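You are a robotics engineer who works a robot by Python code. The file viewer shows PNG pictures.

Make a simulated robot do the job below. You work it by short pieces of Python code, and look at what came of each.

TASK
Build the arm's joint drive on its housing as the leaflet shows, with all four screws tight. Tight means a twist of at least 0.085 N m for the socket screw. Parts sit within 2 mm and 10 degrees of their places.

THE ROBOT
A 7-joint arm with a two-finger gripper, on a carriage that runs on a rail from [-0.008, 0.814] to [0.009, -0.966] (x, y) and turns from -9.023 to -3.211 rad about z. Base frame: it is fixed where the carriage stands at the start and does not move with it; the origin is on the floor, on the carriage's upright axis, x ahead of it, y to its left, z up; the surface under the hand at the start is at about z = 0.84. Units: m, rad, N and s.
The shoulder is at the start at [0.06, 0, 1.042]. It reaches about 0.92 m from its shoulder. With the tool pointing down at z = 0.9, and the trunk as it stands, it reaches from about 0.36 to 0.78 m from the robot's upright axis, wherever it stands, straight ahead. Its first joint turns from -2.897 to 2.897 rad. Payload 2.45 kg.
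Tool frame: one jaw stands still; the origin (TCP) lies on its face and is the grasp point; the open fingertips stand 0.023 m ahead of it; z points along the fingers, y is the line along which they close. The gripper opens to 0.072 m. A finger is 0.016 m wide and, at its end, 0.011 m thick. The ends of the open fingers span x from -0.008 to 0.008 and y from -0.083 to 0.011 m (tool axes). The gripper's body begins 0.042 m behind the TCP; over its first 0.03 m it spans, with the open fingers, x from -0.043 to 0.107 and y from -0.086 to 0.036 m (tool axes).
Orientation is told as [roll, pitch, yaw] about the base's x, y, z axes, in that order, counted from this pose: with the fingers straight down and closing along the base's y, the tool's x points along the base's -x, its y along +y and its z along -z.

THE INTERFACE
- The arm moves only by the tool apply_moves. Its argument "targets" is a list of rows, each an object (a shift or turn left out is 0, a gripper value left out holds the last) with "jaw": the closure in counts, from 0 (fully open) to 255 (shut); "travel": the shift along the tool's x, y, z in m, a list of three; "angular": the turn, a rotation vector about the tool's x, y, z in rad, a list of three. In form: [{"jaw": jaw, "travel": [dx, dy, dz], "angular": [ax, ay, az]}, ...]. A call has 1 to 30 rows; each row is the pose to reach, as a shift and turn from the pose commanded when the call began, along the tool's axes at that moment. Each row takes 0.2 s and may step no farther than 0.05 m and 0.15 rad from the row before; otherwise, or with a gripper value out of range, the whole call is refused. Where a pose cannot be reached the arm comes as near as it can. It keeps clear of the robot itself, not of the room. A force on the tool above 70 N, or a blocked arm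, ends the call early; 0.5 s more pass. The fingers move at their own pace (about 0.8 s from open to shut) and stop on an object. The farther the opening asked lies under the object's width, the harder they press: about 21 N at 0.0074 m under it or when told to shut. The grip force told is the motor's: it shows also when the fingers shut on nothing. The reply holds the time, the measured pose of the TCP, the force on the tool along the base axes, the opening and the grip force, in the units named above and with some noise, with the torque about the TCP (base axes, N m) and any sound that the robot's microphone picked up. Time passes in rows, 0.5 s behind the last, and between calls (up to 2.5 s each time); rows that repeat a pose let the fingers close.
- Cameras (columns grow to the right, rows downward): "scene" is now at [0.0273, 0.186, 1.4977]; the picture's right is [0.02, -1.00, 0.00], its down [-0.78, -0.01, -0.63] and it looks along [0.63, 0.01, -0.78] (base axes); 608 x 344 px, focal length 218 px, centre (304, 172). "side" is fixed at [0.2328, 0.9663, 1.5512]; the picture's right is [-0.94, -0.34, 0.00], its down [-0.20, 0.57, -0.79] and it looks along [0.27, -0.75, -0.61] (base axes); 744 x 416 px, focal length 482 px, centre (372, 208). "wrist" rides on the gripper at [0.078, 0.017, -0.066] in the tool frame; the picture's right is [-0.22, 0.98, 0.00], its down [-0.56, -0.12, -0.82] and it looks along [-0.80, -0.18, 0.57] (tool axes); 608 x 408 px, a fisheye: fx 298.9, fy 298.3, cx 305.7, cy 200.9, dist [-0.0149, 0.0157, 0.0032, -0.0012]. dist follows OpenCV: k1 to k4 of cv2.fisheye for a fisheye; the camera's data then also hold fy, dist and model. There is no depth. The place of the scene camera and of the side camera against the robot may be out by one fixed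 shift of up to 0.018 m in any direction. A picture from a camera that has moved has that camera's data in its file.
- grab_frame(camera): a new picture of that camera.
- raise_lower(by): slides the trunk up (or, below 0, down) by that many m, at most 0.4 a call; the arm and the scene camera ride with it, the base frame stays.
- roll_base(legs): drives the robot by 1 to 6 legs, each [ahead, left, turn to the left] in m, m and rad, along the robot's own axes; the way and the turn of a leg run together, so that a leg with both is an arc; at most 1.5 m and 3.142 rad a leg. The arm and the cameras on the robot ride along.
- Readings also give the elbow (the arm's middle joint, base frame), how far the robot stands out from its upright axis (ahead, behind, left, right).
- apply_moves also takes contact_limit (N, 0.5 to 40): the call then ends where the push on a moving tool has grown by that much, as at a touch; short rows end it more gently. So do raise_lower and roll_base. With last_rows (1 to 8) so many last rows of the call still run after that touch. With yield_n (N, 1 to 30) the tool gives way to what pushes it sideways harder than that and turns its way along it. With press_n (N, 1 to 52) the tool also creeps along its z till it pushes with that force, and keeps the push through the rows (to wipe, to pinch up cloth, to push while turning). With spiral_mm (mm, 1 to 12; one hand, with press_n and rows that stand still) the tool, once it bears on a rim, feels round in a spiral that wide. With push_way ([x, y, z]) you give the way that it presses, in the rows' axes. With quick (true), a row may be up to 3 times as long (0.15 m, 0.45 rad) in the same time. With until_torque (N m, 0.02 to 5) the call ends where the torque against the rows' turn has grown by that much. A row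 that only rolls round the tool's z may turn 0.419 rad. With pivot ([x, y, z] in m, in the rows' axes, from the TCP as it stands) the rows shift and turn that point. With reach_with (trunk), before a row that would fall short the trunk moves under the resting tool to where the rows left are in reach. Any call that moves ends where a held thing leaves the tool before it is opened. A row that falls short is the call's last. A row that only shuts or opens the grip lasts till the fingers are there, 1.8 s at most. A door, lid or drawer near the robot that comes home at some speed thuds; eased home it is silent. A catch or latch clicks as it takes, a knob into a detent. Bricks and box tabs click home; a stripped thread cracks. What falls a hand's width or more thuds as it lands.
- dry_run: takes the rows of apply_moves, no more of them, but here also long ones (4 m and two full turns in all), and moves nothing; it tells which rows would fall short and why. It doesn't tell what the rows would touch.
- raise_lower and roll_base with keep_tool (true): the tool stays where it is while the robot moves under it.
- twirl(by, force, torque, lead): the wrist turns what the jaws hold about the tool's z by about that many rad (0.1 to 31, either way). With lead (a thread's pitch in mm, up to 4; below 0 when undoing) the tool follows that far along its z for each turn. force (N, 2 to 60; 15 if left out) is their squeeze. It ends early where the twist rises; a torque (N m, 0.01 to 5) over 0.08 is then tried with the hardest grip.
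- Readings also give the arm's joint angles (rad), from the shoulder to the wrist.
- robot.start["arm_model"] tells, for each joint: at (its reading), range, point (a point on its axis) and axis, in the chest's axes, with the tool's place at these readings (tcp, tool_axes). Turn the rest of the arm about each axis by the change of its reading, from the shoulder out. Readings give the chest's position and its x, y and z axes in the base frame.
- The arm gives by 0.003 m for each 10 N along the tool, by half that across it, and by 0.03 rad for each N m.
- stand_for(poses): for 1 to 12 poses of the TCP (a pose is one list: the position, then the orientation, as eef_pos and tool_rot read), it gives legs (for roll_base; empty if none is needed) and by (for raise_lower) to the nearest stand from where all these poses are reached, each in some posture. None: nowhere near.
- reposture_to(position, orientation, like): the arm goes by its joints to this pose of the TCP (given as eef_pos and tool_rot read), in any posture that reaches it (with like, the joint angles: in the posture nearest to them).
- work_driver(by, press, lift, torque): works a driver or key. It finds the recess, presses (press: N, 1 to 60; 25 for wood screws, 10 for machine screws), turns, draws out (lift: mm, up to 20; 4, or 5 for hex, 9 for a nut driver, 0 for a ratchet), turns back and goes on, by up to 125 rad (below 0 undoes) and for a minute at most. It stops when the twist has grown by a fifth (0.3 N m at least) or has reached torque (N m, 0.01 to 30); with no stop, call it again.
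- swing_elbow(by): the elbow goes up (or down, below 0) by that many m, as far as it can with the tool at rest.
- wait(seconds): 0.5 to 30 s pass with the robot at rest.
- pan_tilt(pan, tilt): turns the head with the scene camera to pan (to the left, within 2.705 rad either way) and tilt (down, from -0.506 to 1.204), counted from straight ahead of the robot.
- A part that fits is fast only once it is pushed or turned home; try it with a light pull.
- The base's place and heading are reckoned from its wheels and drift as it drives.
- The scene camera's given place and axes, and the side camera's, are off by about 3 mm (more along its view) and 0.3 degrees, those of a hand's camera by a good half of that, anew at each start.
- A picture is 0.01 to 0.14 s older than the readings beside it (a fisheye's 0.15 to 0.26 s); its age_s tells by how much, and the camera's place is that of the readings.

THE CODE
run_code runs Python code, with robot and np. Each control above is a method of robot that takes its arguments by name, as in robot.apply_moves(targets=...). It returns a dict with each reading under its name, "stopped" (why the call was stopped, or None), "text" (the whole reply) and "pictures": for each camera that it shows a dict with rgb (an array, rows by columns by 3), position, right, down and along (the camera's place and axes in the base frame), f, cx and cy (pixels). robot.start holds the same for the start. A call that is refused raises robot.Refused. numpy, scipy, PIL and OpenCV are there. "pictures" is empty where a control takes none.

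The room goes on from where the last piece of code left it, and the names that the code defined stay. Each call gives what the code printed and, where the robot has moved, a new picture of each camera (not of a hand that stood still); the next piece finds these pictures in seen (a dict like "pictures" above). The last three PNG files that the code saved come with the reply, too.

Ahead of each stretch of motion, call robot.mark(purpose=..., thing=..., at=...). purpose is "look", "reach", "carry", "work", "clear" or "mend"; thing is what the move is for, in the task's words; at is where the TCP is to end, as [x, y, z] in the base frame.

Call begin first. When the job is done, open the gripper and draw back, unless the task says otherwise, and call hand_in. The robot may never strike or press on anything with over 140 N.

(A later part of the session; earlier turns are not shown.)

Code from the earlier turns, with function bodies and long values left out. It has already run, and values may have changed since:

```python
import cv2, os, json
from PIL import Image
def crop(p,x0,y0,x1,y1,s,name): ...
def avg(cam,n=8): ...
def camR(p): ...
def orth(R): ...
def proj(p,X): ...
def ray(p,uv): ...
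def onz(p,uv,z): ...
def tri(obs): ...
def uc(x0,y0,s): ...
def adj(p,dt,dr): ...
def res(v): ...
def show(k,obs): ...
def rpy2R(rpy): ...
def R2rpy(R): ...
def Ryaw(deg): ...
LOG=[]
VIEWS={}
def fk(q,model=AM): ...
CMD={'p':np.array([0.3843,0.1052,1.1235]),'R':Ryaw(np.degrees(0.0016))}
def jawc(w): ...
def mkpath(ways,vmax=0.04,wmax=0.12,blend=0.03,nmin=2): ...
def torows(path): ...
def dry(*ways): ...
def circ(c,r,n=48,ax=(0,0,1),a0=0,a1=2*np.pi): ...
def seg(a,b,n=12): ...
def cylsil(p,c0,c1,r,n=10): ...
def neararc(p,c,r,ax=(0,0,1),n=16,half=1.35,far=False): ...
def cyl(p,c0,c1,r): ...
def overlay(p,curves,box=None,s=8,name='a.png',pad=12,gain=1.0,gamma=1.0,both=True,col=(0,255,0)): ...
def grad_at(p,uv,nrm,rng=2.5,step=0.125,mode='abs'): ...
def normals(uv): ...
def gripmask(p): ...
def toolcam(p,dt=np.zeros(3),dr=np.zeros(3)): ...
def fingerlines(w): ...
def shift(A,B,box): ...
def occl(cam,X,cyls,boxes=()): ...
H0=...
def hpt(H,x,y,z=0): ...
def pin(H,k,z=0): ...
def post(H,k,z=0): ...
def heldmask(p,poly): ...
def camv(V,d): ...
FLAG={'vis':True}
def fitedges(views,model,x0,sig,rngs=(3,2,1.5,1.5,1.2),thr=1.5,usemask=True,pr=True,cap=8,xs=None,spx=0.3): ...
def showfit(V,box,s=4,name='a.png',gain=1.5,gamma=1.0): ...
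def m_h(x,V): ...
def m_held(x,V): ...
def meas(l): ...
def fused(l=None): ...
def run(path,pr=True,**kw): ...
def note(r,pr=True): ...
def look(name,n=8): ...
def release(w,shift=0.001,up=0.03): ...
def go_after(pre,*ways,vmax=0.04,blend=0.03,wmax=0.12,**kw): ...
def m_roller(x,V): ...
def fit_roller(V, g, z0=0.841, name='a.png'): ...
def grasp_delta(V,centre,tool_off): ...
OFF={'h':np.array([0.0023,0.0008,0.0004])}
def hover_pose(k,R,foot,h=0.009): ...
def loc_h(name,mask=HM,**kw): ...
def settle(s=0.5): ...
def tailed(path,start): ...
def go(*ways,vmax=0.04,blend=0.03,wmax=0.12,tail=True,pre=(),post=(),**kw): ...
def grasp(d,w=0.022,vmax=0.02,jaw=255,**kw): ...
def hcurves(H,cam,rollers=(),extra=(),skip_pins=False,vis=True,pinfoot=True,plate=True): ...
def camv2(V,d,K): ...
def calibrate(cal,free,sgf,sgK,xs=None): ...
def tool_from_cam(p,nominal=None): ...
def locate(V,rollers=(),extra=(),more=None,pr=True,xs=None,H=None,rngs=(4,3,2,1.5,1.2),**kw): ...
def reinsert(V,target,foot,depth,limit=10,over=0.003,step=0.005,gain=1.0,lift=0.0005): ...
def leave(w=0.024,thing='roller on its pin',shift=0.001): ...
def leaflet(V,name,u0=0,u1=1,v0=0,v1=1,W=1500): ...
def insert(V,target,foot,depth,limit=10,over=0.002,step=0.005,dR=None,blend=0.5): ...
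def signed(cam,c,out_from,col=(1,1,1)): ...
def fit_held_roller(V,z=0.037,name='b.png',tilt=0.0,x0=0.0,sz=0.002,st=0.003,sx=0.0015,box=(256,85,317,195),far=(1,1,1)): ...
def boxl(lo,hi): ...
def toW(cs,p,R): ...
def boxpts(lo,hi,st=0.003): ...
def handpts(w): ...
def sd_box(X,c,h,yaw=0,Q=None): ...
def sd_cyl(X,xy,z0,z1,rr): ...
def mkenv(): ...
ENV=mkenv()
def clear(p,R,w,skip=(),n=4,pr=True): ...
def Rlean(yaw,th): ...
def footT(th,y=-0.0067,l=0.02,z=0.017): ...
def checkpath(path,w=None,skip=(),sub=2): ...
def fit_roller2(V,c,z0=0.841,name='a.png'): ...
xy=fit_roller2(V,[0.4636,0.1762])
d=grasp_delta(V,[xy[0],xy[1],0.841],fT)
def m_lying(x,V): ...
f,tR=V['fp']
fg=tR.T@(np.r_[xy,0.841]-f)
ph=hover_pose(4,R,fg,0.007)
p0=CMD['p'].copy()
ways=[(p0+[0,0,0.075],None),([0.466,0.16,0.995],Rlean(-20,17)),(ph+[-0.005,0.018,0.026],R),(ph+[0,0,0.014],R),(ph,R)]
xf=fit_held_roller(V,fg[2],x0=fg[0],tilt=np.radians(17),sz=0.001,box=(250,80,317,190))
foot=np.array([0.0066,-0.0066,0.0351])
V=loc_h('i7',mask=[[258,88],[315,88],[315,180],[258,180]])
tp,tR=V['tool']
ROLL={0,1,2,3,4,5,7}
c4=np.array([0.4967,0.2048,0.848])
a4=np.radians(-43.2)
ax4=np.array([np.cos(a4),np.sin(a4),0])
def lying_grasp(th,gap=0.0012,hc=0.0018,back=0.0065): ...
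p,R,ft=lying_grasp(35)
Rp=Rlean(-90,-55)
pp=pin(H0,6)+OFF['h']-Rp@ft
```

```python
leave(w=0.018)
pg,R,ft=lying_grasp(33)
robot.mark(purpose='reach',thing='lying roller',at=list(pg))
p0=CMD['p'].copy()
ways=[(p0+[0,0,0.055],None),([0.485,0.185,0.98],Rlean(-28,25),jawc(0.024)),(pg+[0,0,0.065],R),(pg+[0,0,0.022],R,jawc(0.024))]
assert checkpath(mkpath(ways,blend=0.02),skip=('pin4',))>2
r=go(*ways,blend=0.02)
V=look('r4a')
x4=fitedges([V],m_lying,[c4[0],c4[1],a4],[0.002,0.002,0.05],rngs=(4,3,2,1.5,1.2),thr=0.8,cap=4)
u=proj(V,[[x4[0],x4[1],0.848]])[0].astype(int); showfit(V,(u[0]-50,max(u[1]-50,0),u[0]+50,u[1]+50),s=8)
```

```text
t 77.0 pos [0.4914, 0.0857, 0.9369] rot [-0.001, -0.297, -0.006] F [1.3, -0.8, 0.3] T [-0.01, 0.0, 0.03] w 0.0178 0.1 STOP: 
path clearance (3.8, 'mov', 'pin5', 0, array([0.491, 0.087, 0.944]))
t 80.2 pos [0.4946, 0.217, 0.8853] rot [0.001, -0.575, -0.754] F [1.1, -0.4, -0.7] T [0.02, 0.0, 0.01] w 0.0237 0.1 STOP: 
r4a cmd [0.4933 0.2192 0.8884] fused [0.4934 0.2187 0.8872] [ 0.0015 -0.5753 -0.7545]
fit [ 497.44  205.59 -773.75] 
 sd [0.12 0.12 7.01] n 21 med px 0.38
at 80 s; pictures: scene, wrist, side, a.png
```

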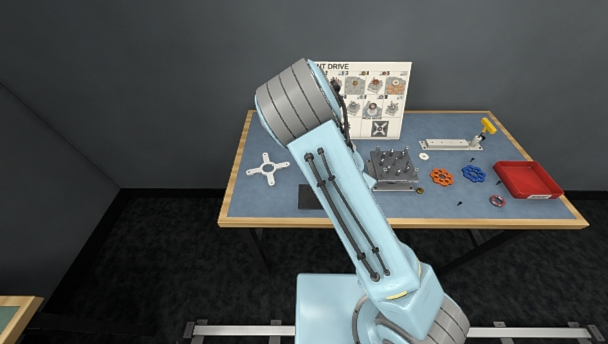

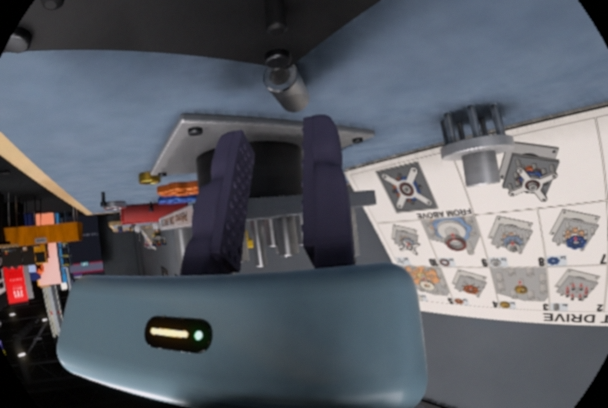

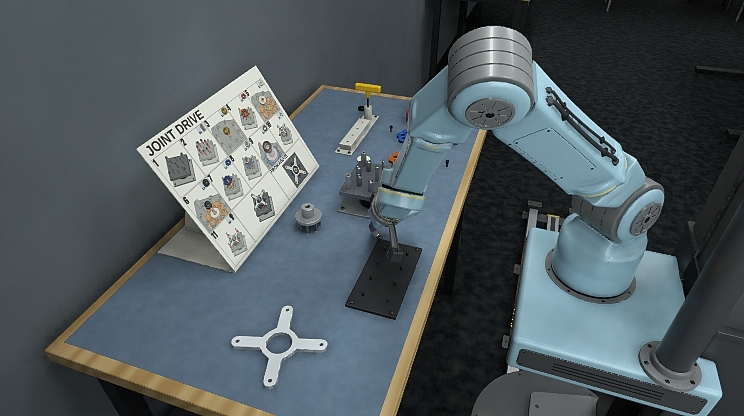

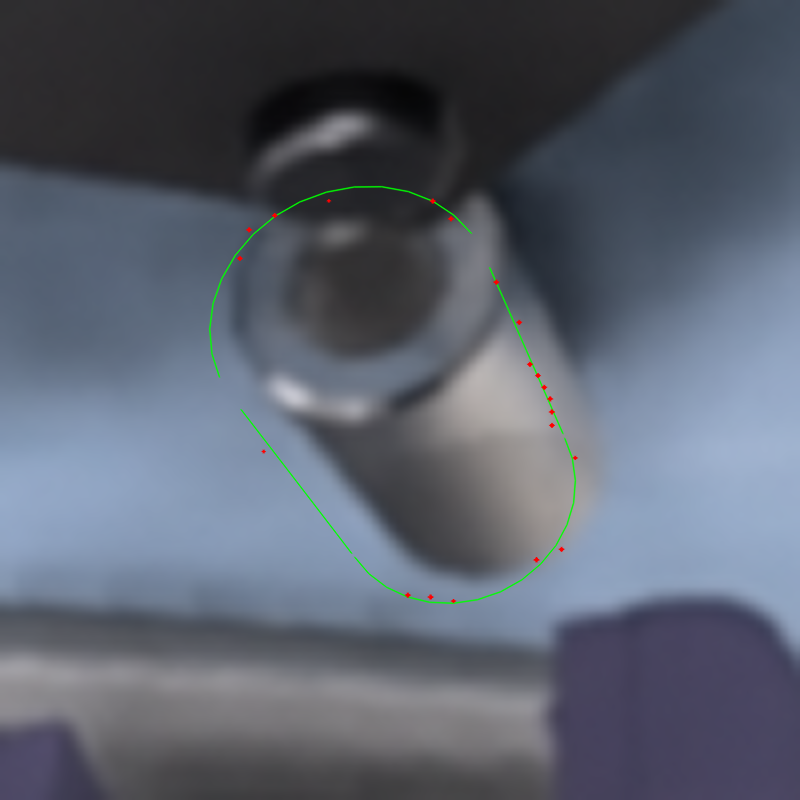

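```python
settle(); Vo=V; V=look('r4b'); print('shift',shift(Vo,V,(240,50,320,112)))
def m_lying3(x,V):
    ax=np.array([np.cos(x[2]),np.sin(x[2]),0]); c=np.array([*(c4[:2]+x[0]*ax4[:2]+x[1]*np.array([-ax4[1],ax4[0]])),x[3]])
    n_,f_=c-0.013*ax,c+0.013*ax
    return cylsil(V,c-0.008*ax,c+0.011*ax,0.0069,14)+[neararc(V,f_-0.0005*ax,0.0069,ax,half=1.5),circ(n_,0.004,20,ax)]
x4=fitedges([V],m_lying3,[0,0,a4,0.848],[0.0008,0.002,0.01,0.002],rngs=(3,2,1.5,1.2),thr=0.8,cap=4,xs=[0,0.0025,a4,0.8468])
showfit(V,(u[0]-50,max(u[1]-50,0),u[0]+50,u[1]+50),s=8)
print(LOG[-1]['joint angles'])
```

```text
t 80.7 pos [0.4945, 0.2169, 0.8855] rot [0.002, -0.575, -0.753] F [-0.5, 0.9, -0.5] T [0.03, 0.02, 0.0] w 0.0237 0.1 STOP: 
   | mean force: [-0.51, 0.03, 0.24]
r4b cmd [0.4933 0.2192 0.8884] fused [0.4932 0.2187 0.8874] [ 0.0019 -0.5753 -0.7541]
shift [-0.2996  2.8705]
fit [   0.79    2.07 -747.4   847.84] 
 sd [0.32 0.06 2.74 0.14] n 54 med px 0.13
[-0.82, 0.778, -0.74, 2.309, 0.07, -0.113, 1.059]
at 81 s; pictures: scene, wrist, side, a.png
```

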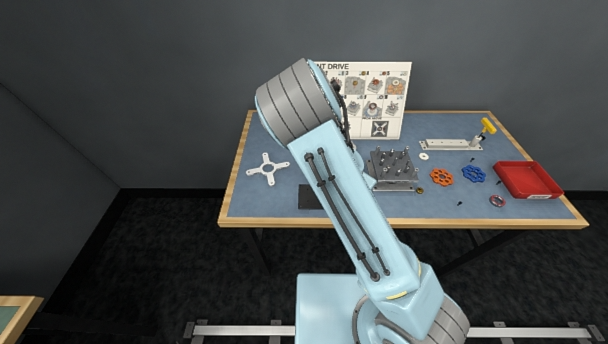

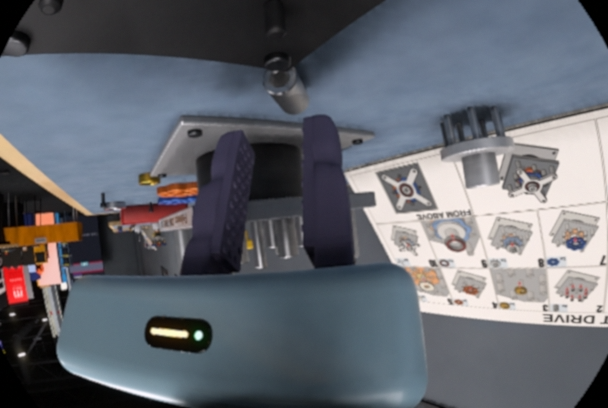

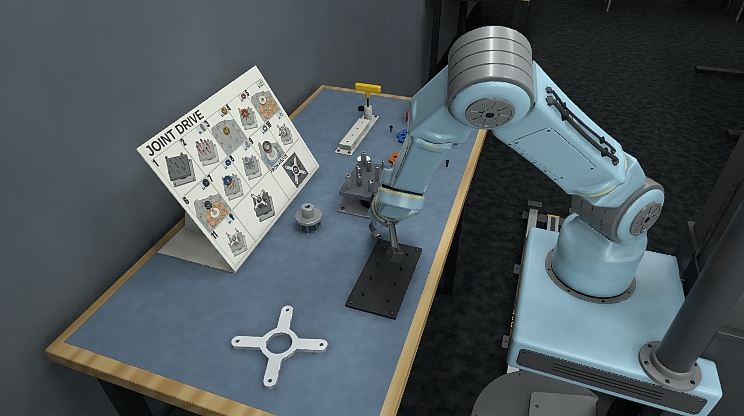

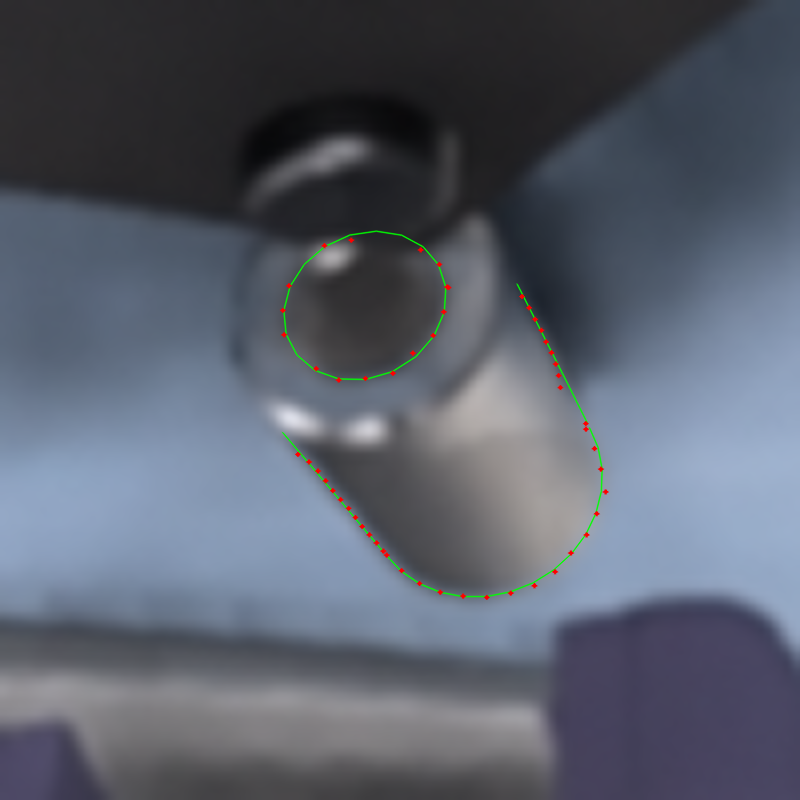

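```python
c4=np.array([*(c4[:2]+x4[0]*ax4[:2]+x4[1]*np.array([-ax4[1],ax4[0]])),0.848])
pg,R,ft=lying_grasp(33,hc=0.0018); d=pg-V['fp'][0]; print(d,ft)
p0=CMD['p'].copy(); lat=d*[1,1,0]
path=[(p0+lat*min(1,f*3)+[0,0,d[2]*f],R,jawc(0.023)) for f in (0.15,0.35,0.55,0.75,0.9,1.0)]
r=run(path,contact_limit=6)
print(fused(),pg)
r=run([(CMD['p'].copy(),R,255)]*2)
V=look('r4c'); f,tR=V['fp']; fg=tR.T@(c4+0.013*ax4-f); print(fg)
crop(V,230,70,350,190,8,'a.png')
```

```text
[ 0.0021  0.0014 -0.0209] [-0.0112 -0.0066  0.0293]
t 82.3 pos [0.4938, 0.2199, 0.8685] rot [0.004, -0.576, -0.754] F [-1.1, 0.2, 0.4] T [0.01, 0.01, 0.02] w 0.0237 0.1 STOP: 
[0.4945 0.2208 0.8688] [0.4953 0.2202 0.8664]
t 83.0 pos [0.4938, 0.2199, 0.8685] rot [0.001, -0.575, -0.754] F [0.2, -0.3, 0.0] T [-0.04, 0.03, 0.0] w 0.0128 20.9 STOP: 
   | mean force: [-0.07, 0.11, 0.11]
r4c cmd [0.4955 0.2207 0.8675] fused [0.4949 0.2208 0.8683] [ 0.0007 -0.5749 -0.7538]
[-0.0108 -0.0084  0.0312]
at 83 s; pictures: scene, wrist, side, a.png
```

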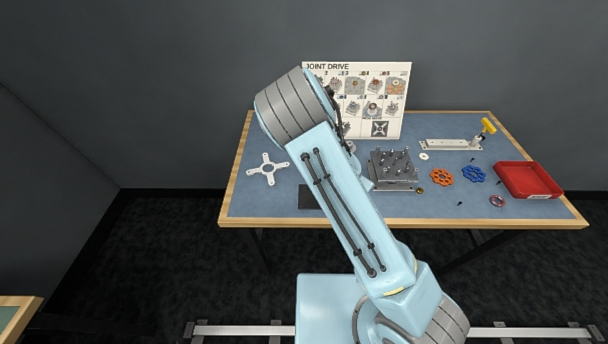

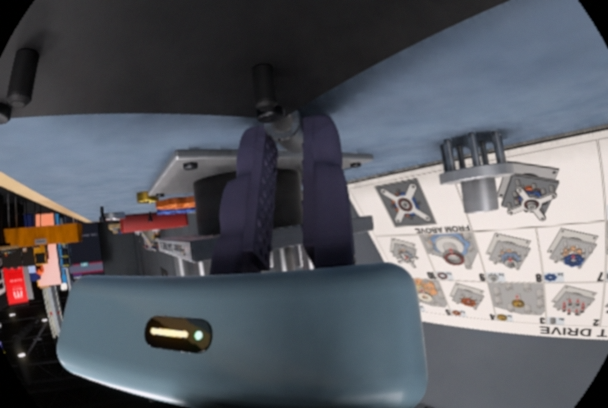

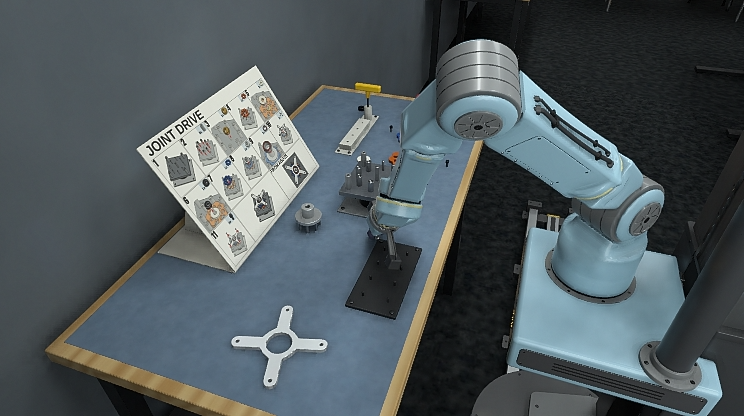

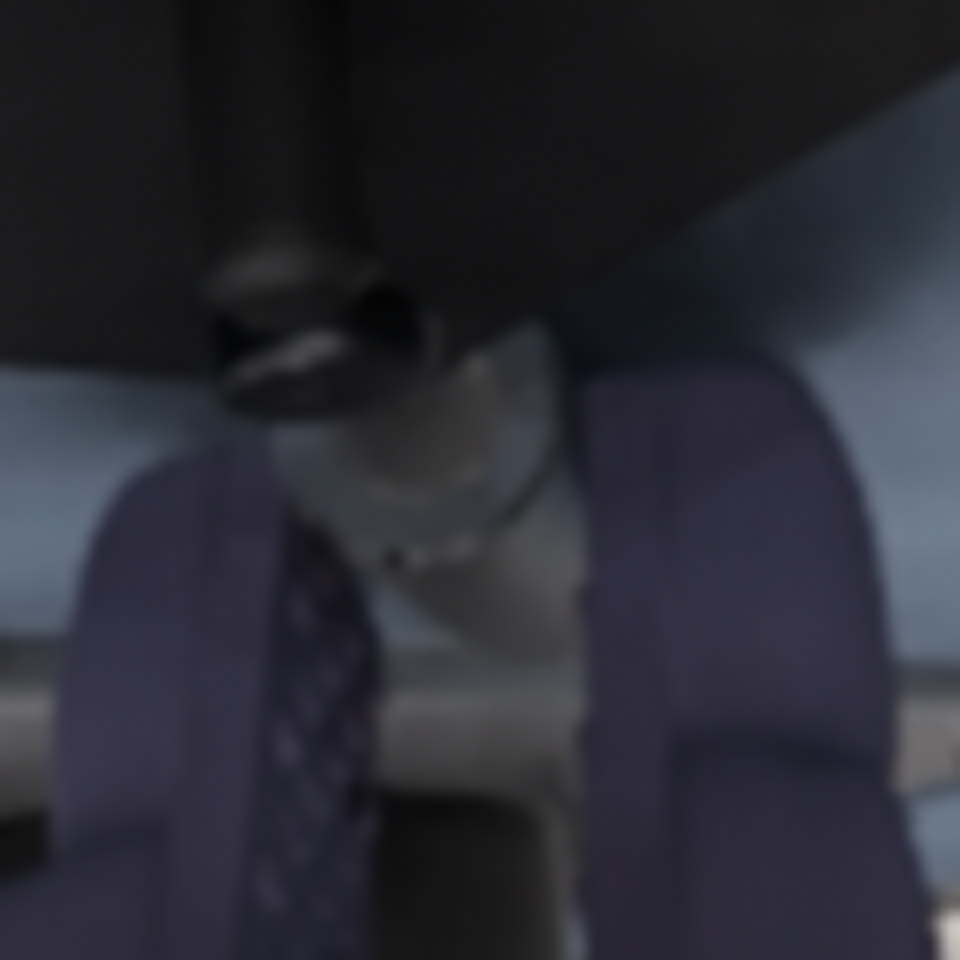

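```python
fg[1]=-0.0066
Rp=Rlean(-76,-57); ph=hover_pose(6,Rp,fg,0.009); p0=CMD['p'].copy()
ways=[(p0+[0,0,0.06],None),([0.505,0.185,0.995],Rlean(-50,12)),([0.54,0.06,1.0],Rlean(-70,-42)),(ph+[0,0,0.022],Rp),(ph,Rp)]
path=mkpath(ways,blend=0.02); checkpath(path[2:],w=0.013)
print(robot.dry_run(targets=torows(tailed(path,None)))['text'],len(path))
```

```text
path clearance (15.9, 'mov', 'pin6', 15, array([0.553, 0.016, 0.962]))
every row is in reach 18
at 83 s; pictures: scene, wrist, side
```

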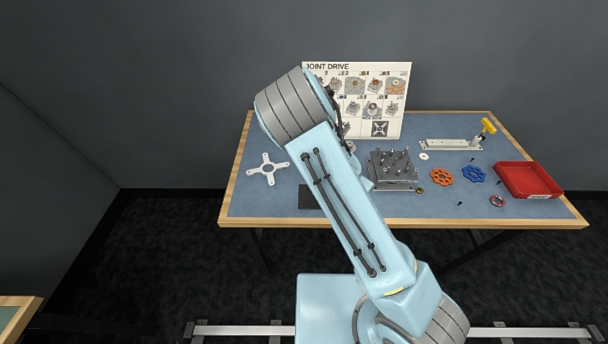

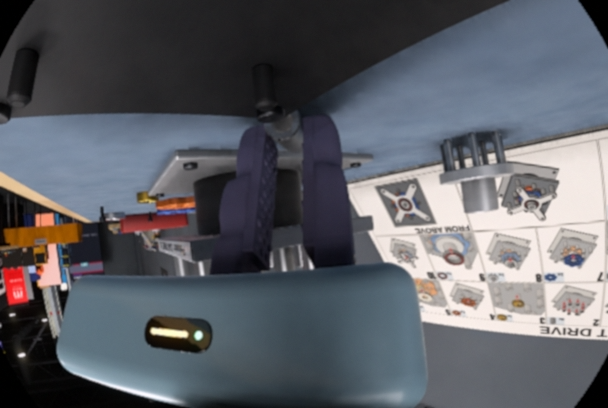

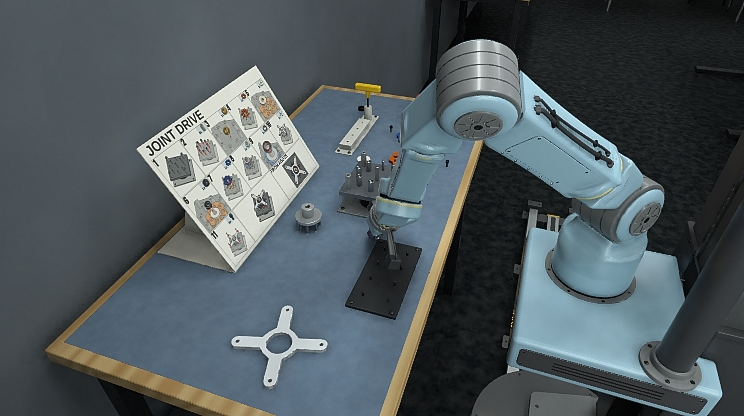

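```python
robot.mark(purpose='carry',thing='last roller onto its pin',at=list(hover_pose(6,Rp,fg,-0.026)))
r=go(*ways,blend=0.02); settle()
V=loc_h('h8',mask=[[258,100],[315,100],[315,165],[258,165]]); print(LOG[-1]['joint angles'])
tp,tR=V['tool']; print('pin top in tool',tR.T@(pin(H0,6,0.026)-tp),'down in tool',tR.T@[0,0,-1])
T=toolcam(V); ax=np.array([-np.sin(np.radians(57)),0,np.cos(np.radians(57))]); 
overlay(T,[circ(fg,0.0069,ax=ax),circ(fg-0.026*ax,0.0069,ax=ax),circ(fg-0.026*ax,0.004,ax=ax)],box=(250,90,330,180),s=9,gain=1.8,name='b.png')
```

```text
t 87.3 pos [0.5525, 0.0144, 0.9602] rot [-0.003, 0.992, -1.331] F [-0.9, 0.2, -1.2] T [0.03, -0.02, -0.01] w 0.0128 20.6 STOP: 
t 87.8 pos [0.5524, 0.0144, 0.9595] rot [-0.002, 0.992, -1.334] F [0.2, -0.2, 0.5] T [-0.03, -0.01, -0.01] w 0.0128 21.1 STOP: 
   | mean force: [0.18, -0.36, -0.21]
h8 cmd [0.5528 0.0162 0.9616] fused [0.5525 0.016  0.9612] [-0.0021  0.9919 -1.3329]
fit [-0.58 -1.72 -1.55  2.15  6.41  3.46] 
 sd [0.13 0.11 0.09 0.82 0.79 0.36] n 260 med px 0.25
tool in housing frame [0.5512 0.0144 0.9598] [-0.0126  0.9955 -1.3383]
cmd-vis [0.0016 0.0018 0.0018]
[0.504, 0.963, -0.096, 1.325, -0.035, 2.096, -0.199]
pin top in tool [-0.0163 -0.0069  0.0362] down in tool [-0.839   0.0069  0.5441]
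b.png box (250, 90, 330, 180) s 9
at 88 s; pictures: scene, wrist, side, a.png, b.png
```

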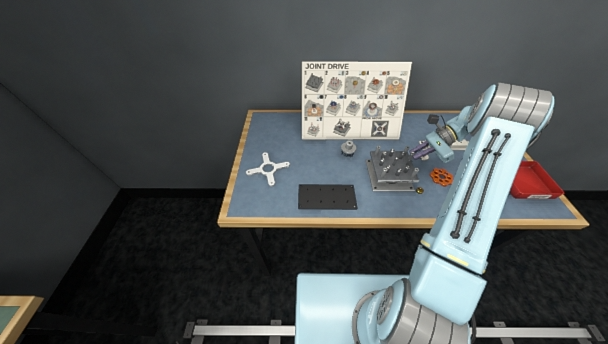

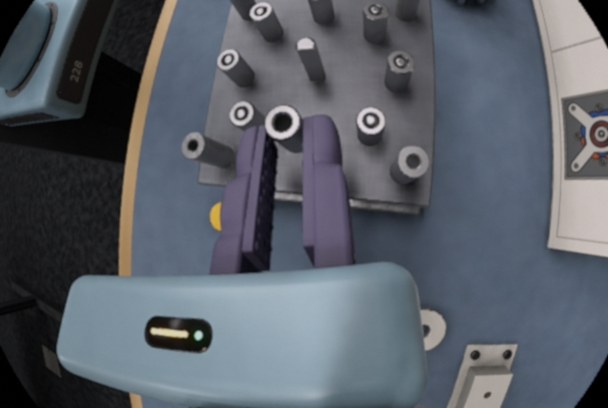

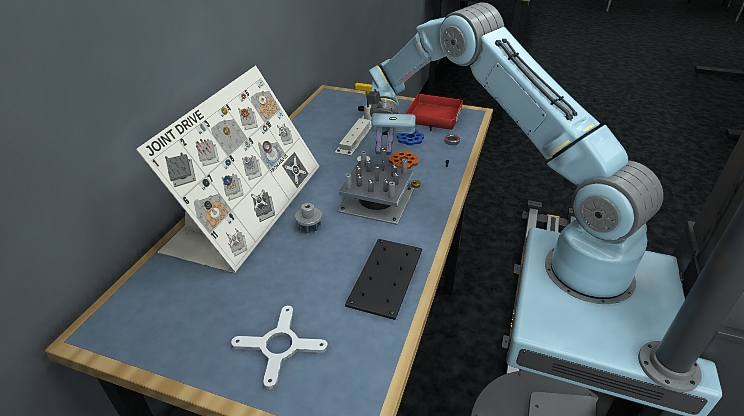

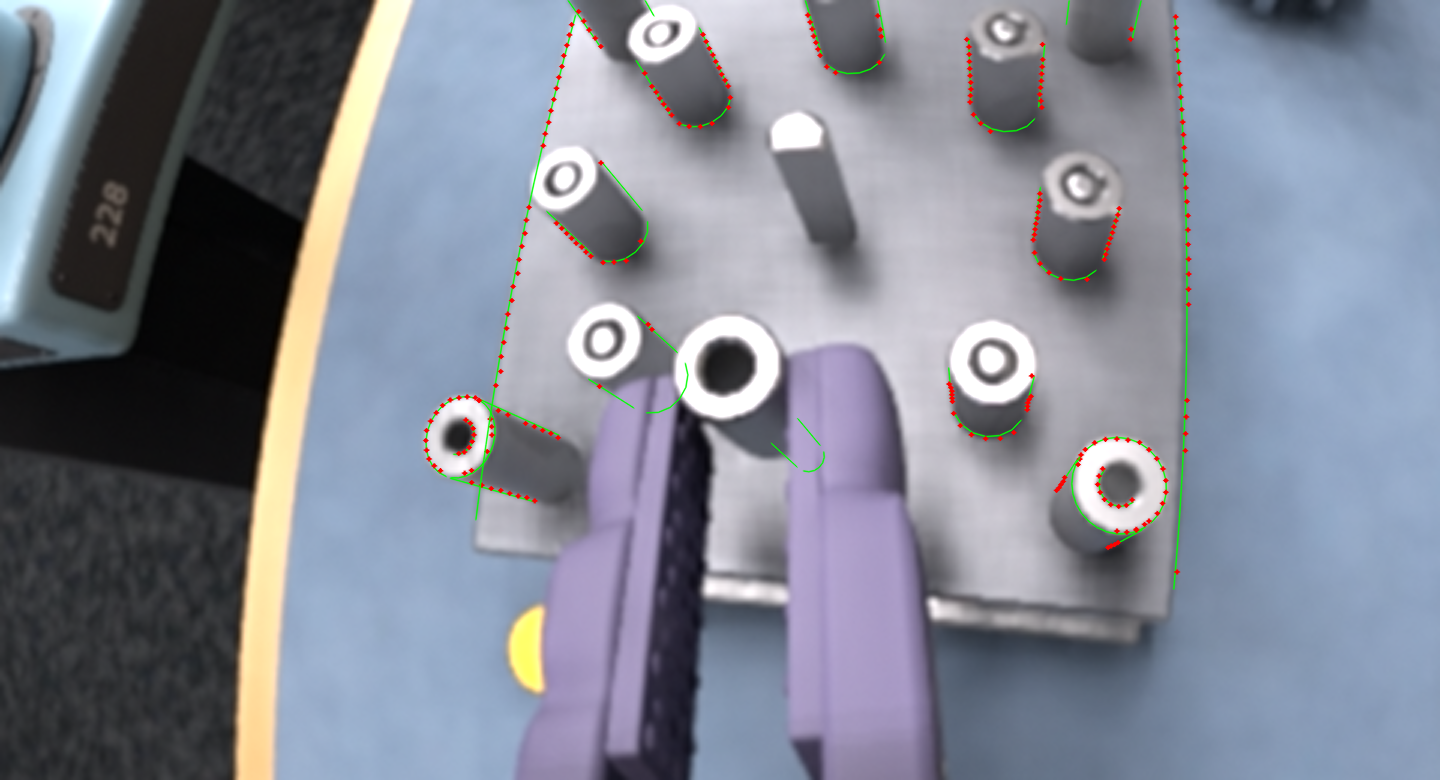

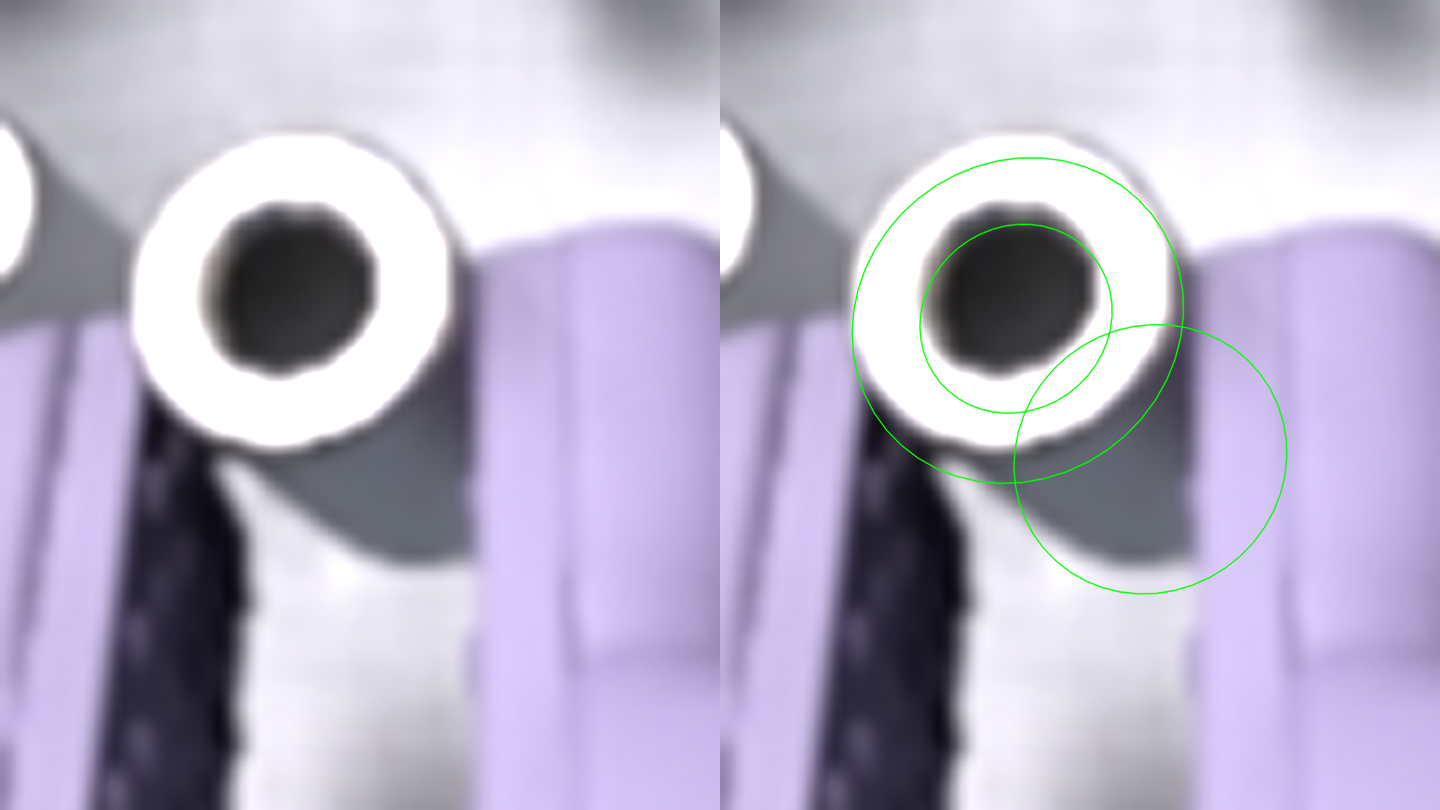

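```python
def locate(V,rollers=(),extra=(),more=None,pr=True,xs=None,H=None,rngs=(4,3,2,1.5,1.2),sr=0.002,**kw):
    H=H or H0
    def m(x,V):
        cam=camv(V,x); cs=hcurves(H,cam,rollers=rollers,extra=extra,vis=FLAG['vis'],**kw)
        return cam,cs+(more(cam) if more else [])
    x0=np.zeros(6) if xs is None else xs
    x=fitedges([V],m,x0,[0.0015,0.0015,0.0015,sr,sr,sr*1.3],rngs=rngs,thr=1.2,cap=6,pr=pr)
    cam=camv(V,x); cam['rgb']=V['rgb']; cam['f32']=V['f32']; V['loc']=cam; V['tool']=tool_from_cam(cam,False)
    if pr: print('tool in housing frame',V['tool'][0],R2rpy(V['tool'][1]))
    return cam
locate(V,rollers=ROLL,sr=0.006,xs=np.r_[-OFF['h'],0,0,0],more=lambda cam:[circ(pin(H0,k,0.026),0.0063,24) for k in ROLL]); showfit(V,(150,0,480,230),s=4,gain=1.0)
tp,tR=V['tool']; print('pin top in tool',tR.T@(pin(H0,6,0.026)-tp),'down in tool',tR.T@[0,0,-1])
T=toolcam(V); T.pop('gm'); T.pop('sm')
def m(x,V):
    ax=np.array([np.sin(x[3]),0,np.cos(x[3])]); c1=np.array(x[:3]); c0=c1+0.026*ax
    return cylsil(V,c0-0.002*ax,c0-0.015*ax,0.0069,14)+[neararc(V,c0-0.0005*ax,0.0069,ax,half=1.5),circ(c1,x[4],30,ax),circ(c1,x[5],24,ax)]
top=fg-0.026*ax
xf=fitedges([T],m,[top[0],-0.0067,top[2],np.radians(-57),0.0066,0.0038],[0.0012,0.0002,0.0012,0.03,0.0003,0.0004],rngs=(3,2,1.5,1.2),thr=0.8,cap=5,xs=[top[0]+0.0007,-0.0068,top[2]+0.0011,np.radians(-57),0.0066,0.0038])
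showfit(T,(250,90,330,180),s=9,gain=1.0,name='b.png')
ax=np.array([np.sin(xf[3]),0,np.cos(xf[3])]); foot=xf[:3]+0.026*ax; print(foot,np.degrees(xf[3]),tR@ax, pin(H0,6,0.026)-(tp+tR@foot))
```

```text
fit [-0.08 -2.02 -1.89  4.61  9.88  3.21] 
 sd [0.12 0.13 0.08 0.92 0.71 0.33] n 375 med px 0.29
tool in housing frame [0.5514 0.0144 0.9595] [-0.0178  0.9987 -1.3429]
pin top in tool [-0.0162 -0.007   0.0361] down in tool [-0.8407  0.0096  0.5413]
fit [  11.8    -6.76   18.01 -987.77    6.38    3.86] 
 sd [0.42 0.15 0.53 4.07 0.05 0.04] n 66 med px 0.11
[-0.0099 -0.0068  0.0323] -56.59502782097371 [-0.012   0.0083 -0.9999] [-0.0002 -0.0003 -0.0073]
at 88 s; pictures: a.png, b.png
```

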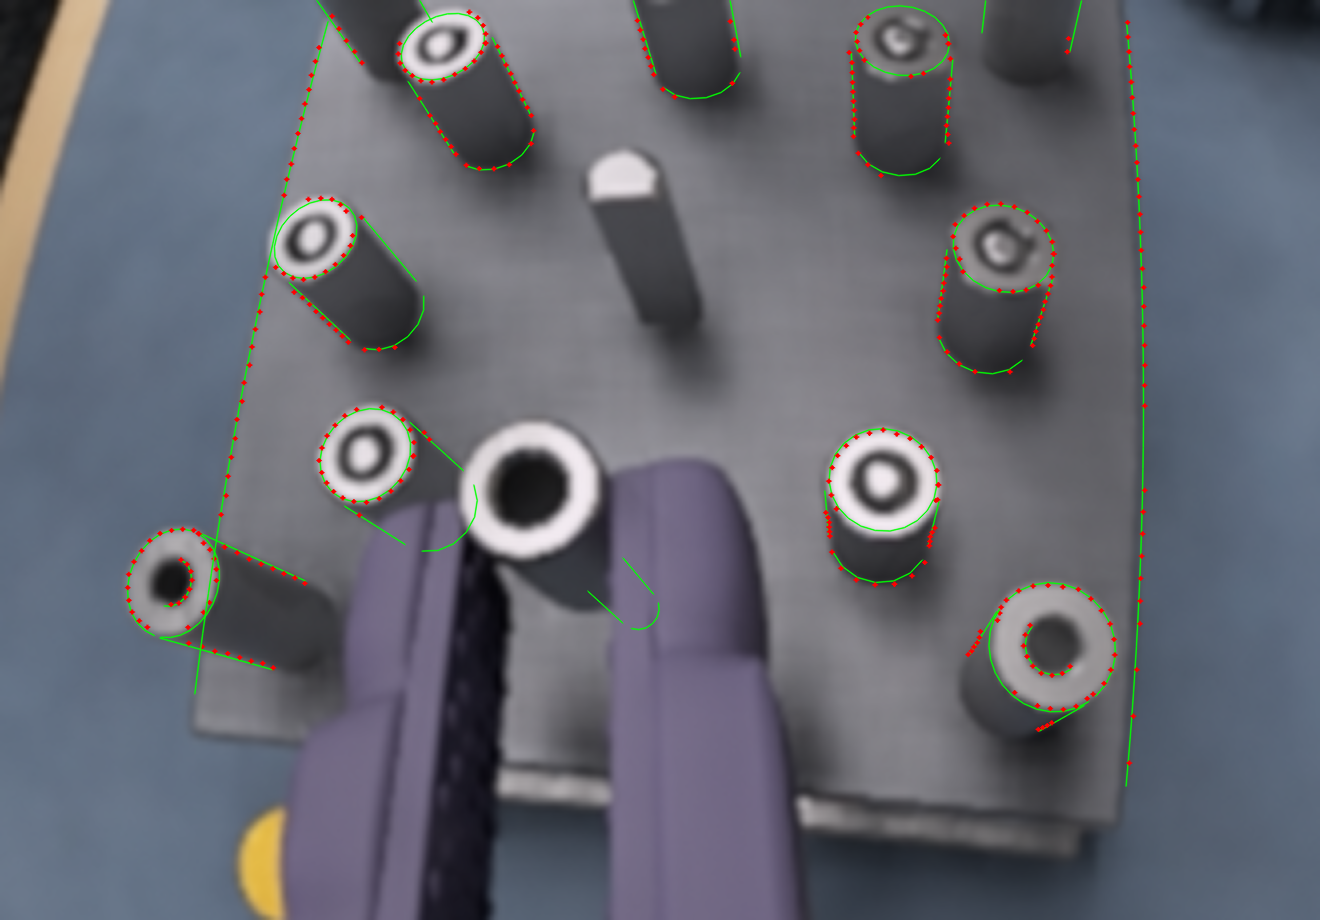

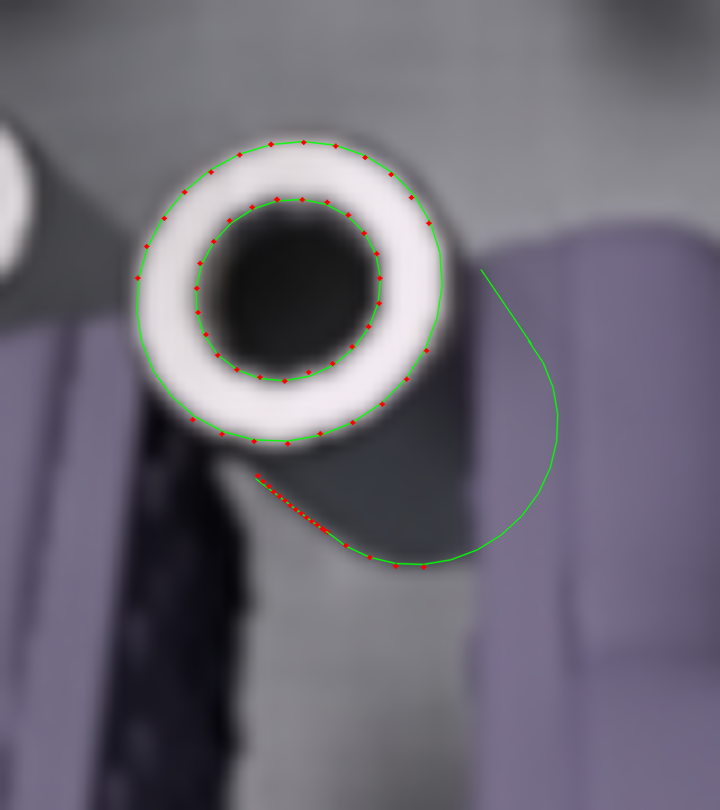

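```python
e=insert(V,pin(H0,6,0.026),foot,0.026,blend=0.0,limit=8)
V=look('i8'); heldmask(V,[[258,100],[315,100],[315,165],[258,165]])
locate(V,rollers=ROLL,sr=0.006,xs=np.r_[-0.0005,-0.002,-0.0015,0.003,0.006,0.003],more=lambda cam:[circ(pin(H0,k,0.026),0.0064,24) for k in ROLL]); showfit(V,(150,0,480,230),s=4,gain=1.0)
tp,tR=V['tool']; print('pin foot in tool',tR.T@(pin(H0,6,0)-tp),foot)
```

```text
shift [-0.0002 -0.0003  0.    ] gap 0.00727878873465615
t 89.8 pos [0.554, 0.0145, 0.9271] rot [-0.001, 0.993, -1.331] F [-0.4, -0.6, 6.1] T [0.12, 0.08, 0.02] w 0.0128 20.9 STOP: 
went 32.9 of 33.3
i8 cmd [0.5526 0.0159 0.9263] fused [0.5531 0.0159 0.9275] [-0.0014  0.9937 -1.3304]
fit [-0.51 -2.15  1.22  3.52  7.88  4.37] 
 sd [0.09 0.1  0.06 0.88 0.64 0.38] n 269 med px 0.24
tool in housing frame [0.5517 0.014  0.9289] [-0.0139  0.999  -1.3366]
pin foot in tool [-0.012  -0.0073  0.0339] [-0.0099 -0.0068  0.0323]
at 90 s; pictures: scene, wrist, side, a.png
```

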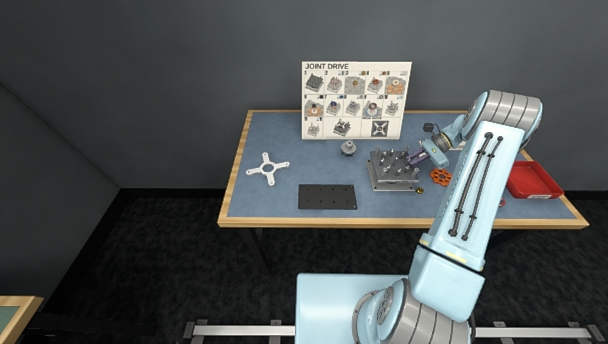

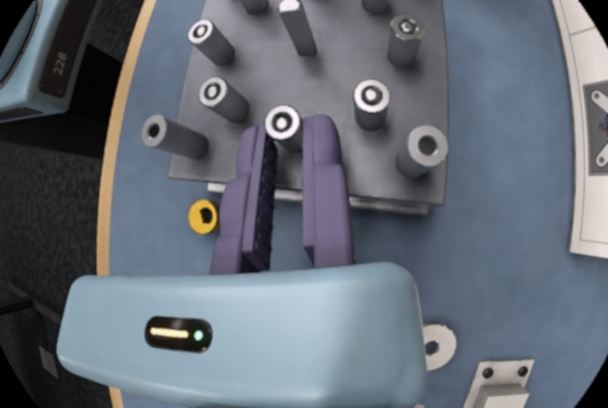

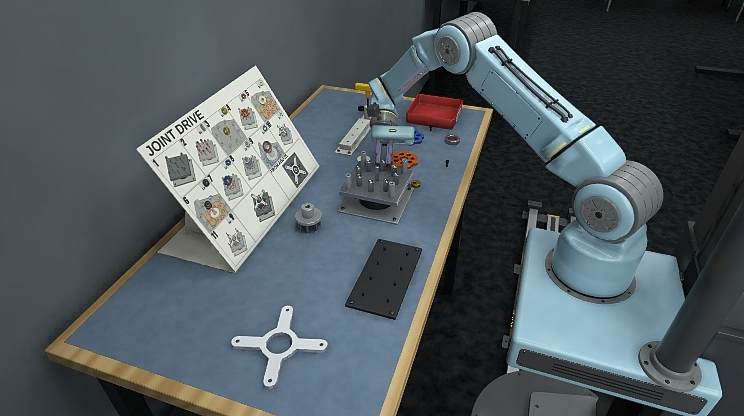

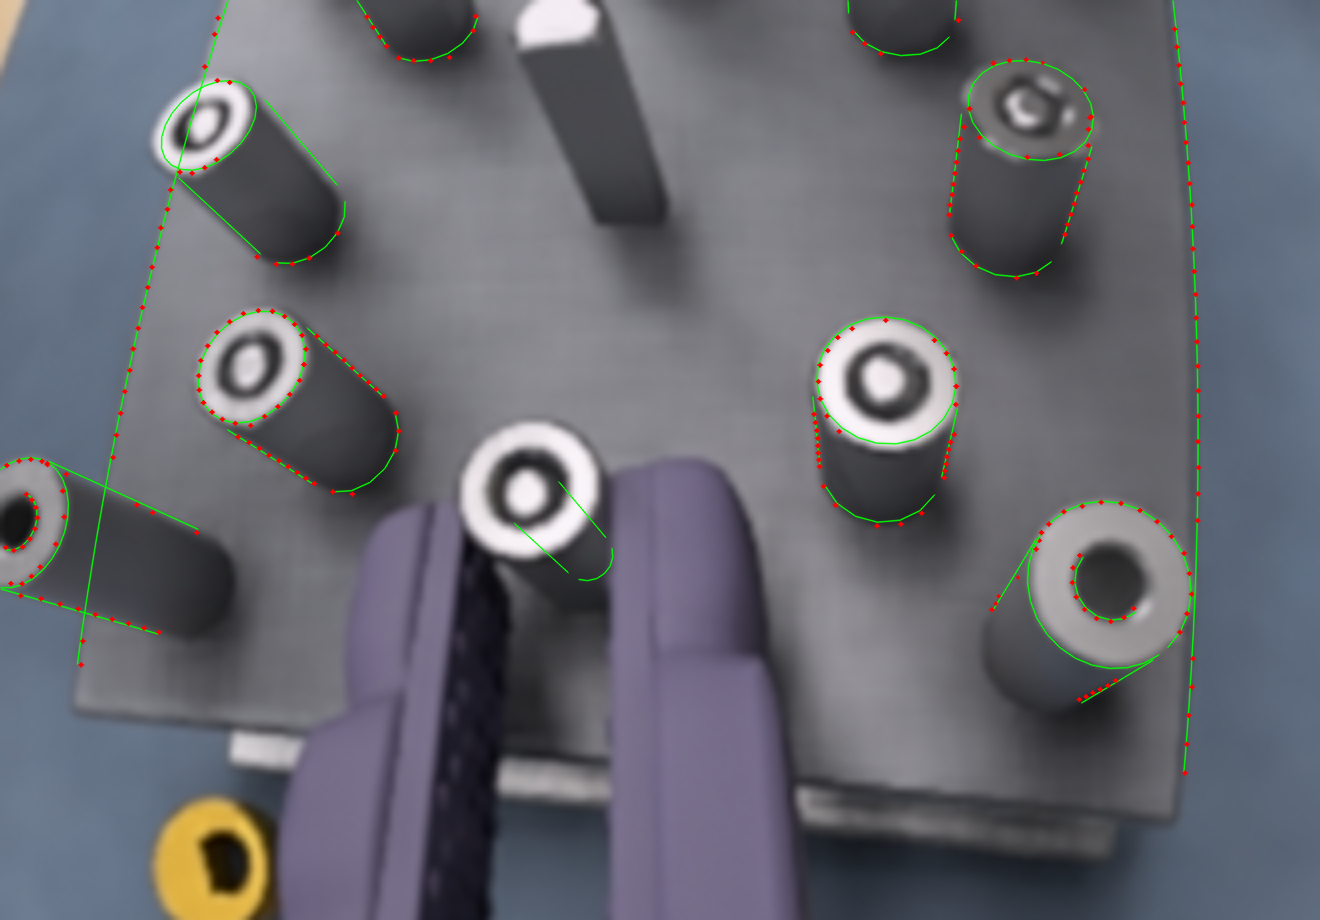

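```python
ROLL=set(range(8))
def ortho(V,c,z,half=0.02,n=600,name=None,gain=1.0,gamma=1.0,curves=()):
    """top view: up = +x, left = +y"""
    cam=V.get('loc',V) if isinstance(V,dict) else V
    g=np.linspace(half,-half,n); X,Y=np.meshgrid(c[0]+g,c[1]+g,indexing='ij')
    q=proj(cam,np.c_[X.ravel(),Y.ravel(),np.full(n*n,z)]).reshape(n,n,2).astype(np.float32)
    im=cv2.remap(V['f32'].astype(np.float32),q[...,0],q[...,1],cv2.INTER_CUBIC); im=np.clip(255*(np.clip(im*gain,0,255)/255)**gamma,0,255).astype(np.uint8)
    for cv_ in curves:
        u=np.c_[(c[1]+half-cv_[:,1]),(c[0]+half-cv_[:,0])]/(2*half)*(n-1); cv2.polylines(im,[np.round(u*16).astype(np.int32)],False,(0,255,0),1,cv2.LINE_AA,4)
    if name: Image.fromarray(im).save(name)
    return im
def dshape(c,r,d,phi,n=28,nf=12,trim=0.12):
    a=np.arccos(d/r); u=np.array([np.cos(phi),np.sin(phi),0]); w=np.array([-u[1],u[0],0]); c=np.array(c,float); s=r*np.sin(a)*(1-trim)
    return [circ(c,r,n,a0=phi+a+trim,a1=phi+2*np.pi-a-trim),seg(c+d*u-s*w,c+d*u+s*w,nf)]
ims=[ortho(VIEWS[n],hpt(H0,0,0),0.9005+0.038,0.01,400,gain=g_) for n,g_ in (('h8',1),('i2',1.5),('i3b',1.5),('h6',1.8),('i6',1.8),('h2b',1.5))]
Image.fromarray(np.vstack([np.hstack(ims[:3]),np.hstack(ims[3:])])).save('a.png')
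ims=[ortho(VIEWS[n],[0.4665,-0.014],0.851,0.02,400,gain=1.2) for n in ('i8','i7','h7','i5','h5','i4')]
Image.fromarray(np.vstack([np.hstack(ims[:3]),np.hstack(ims[3:])])).save('b.png')
```

```text
at 90 s; pictures: a.png, b.png
```

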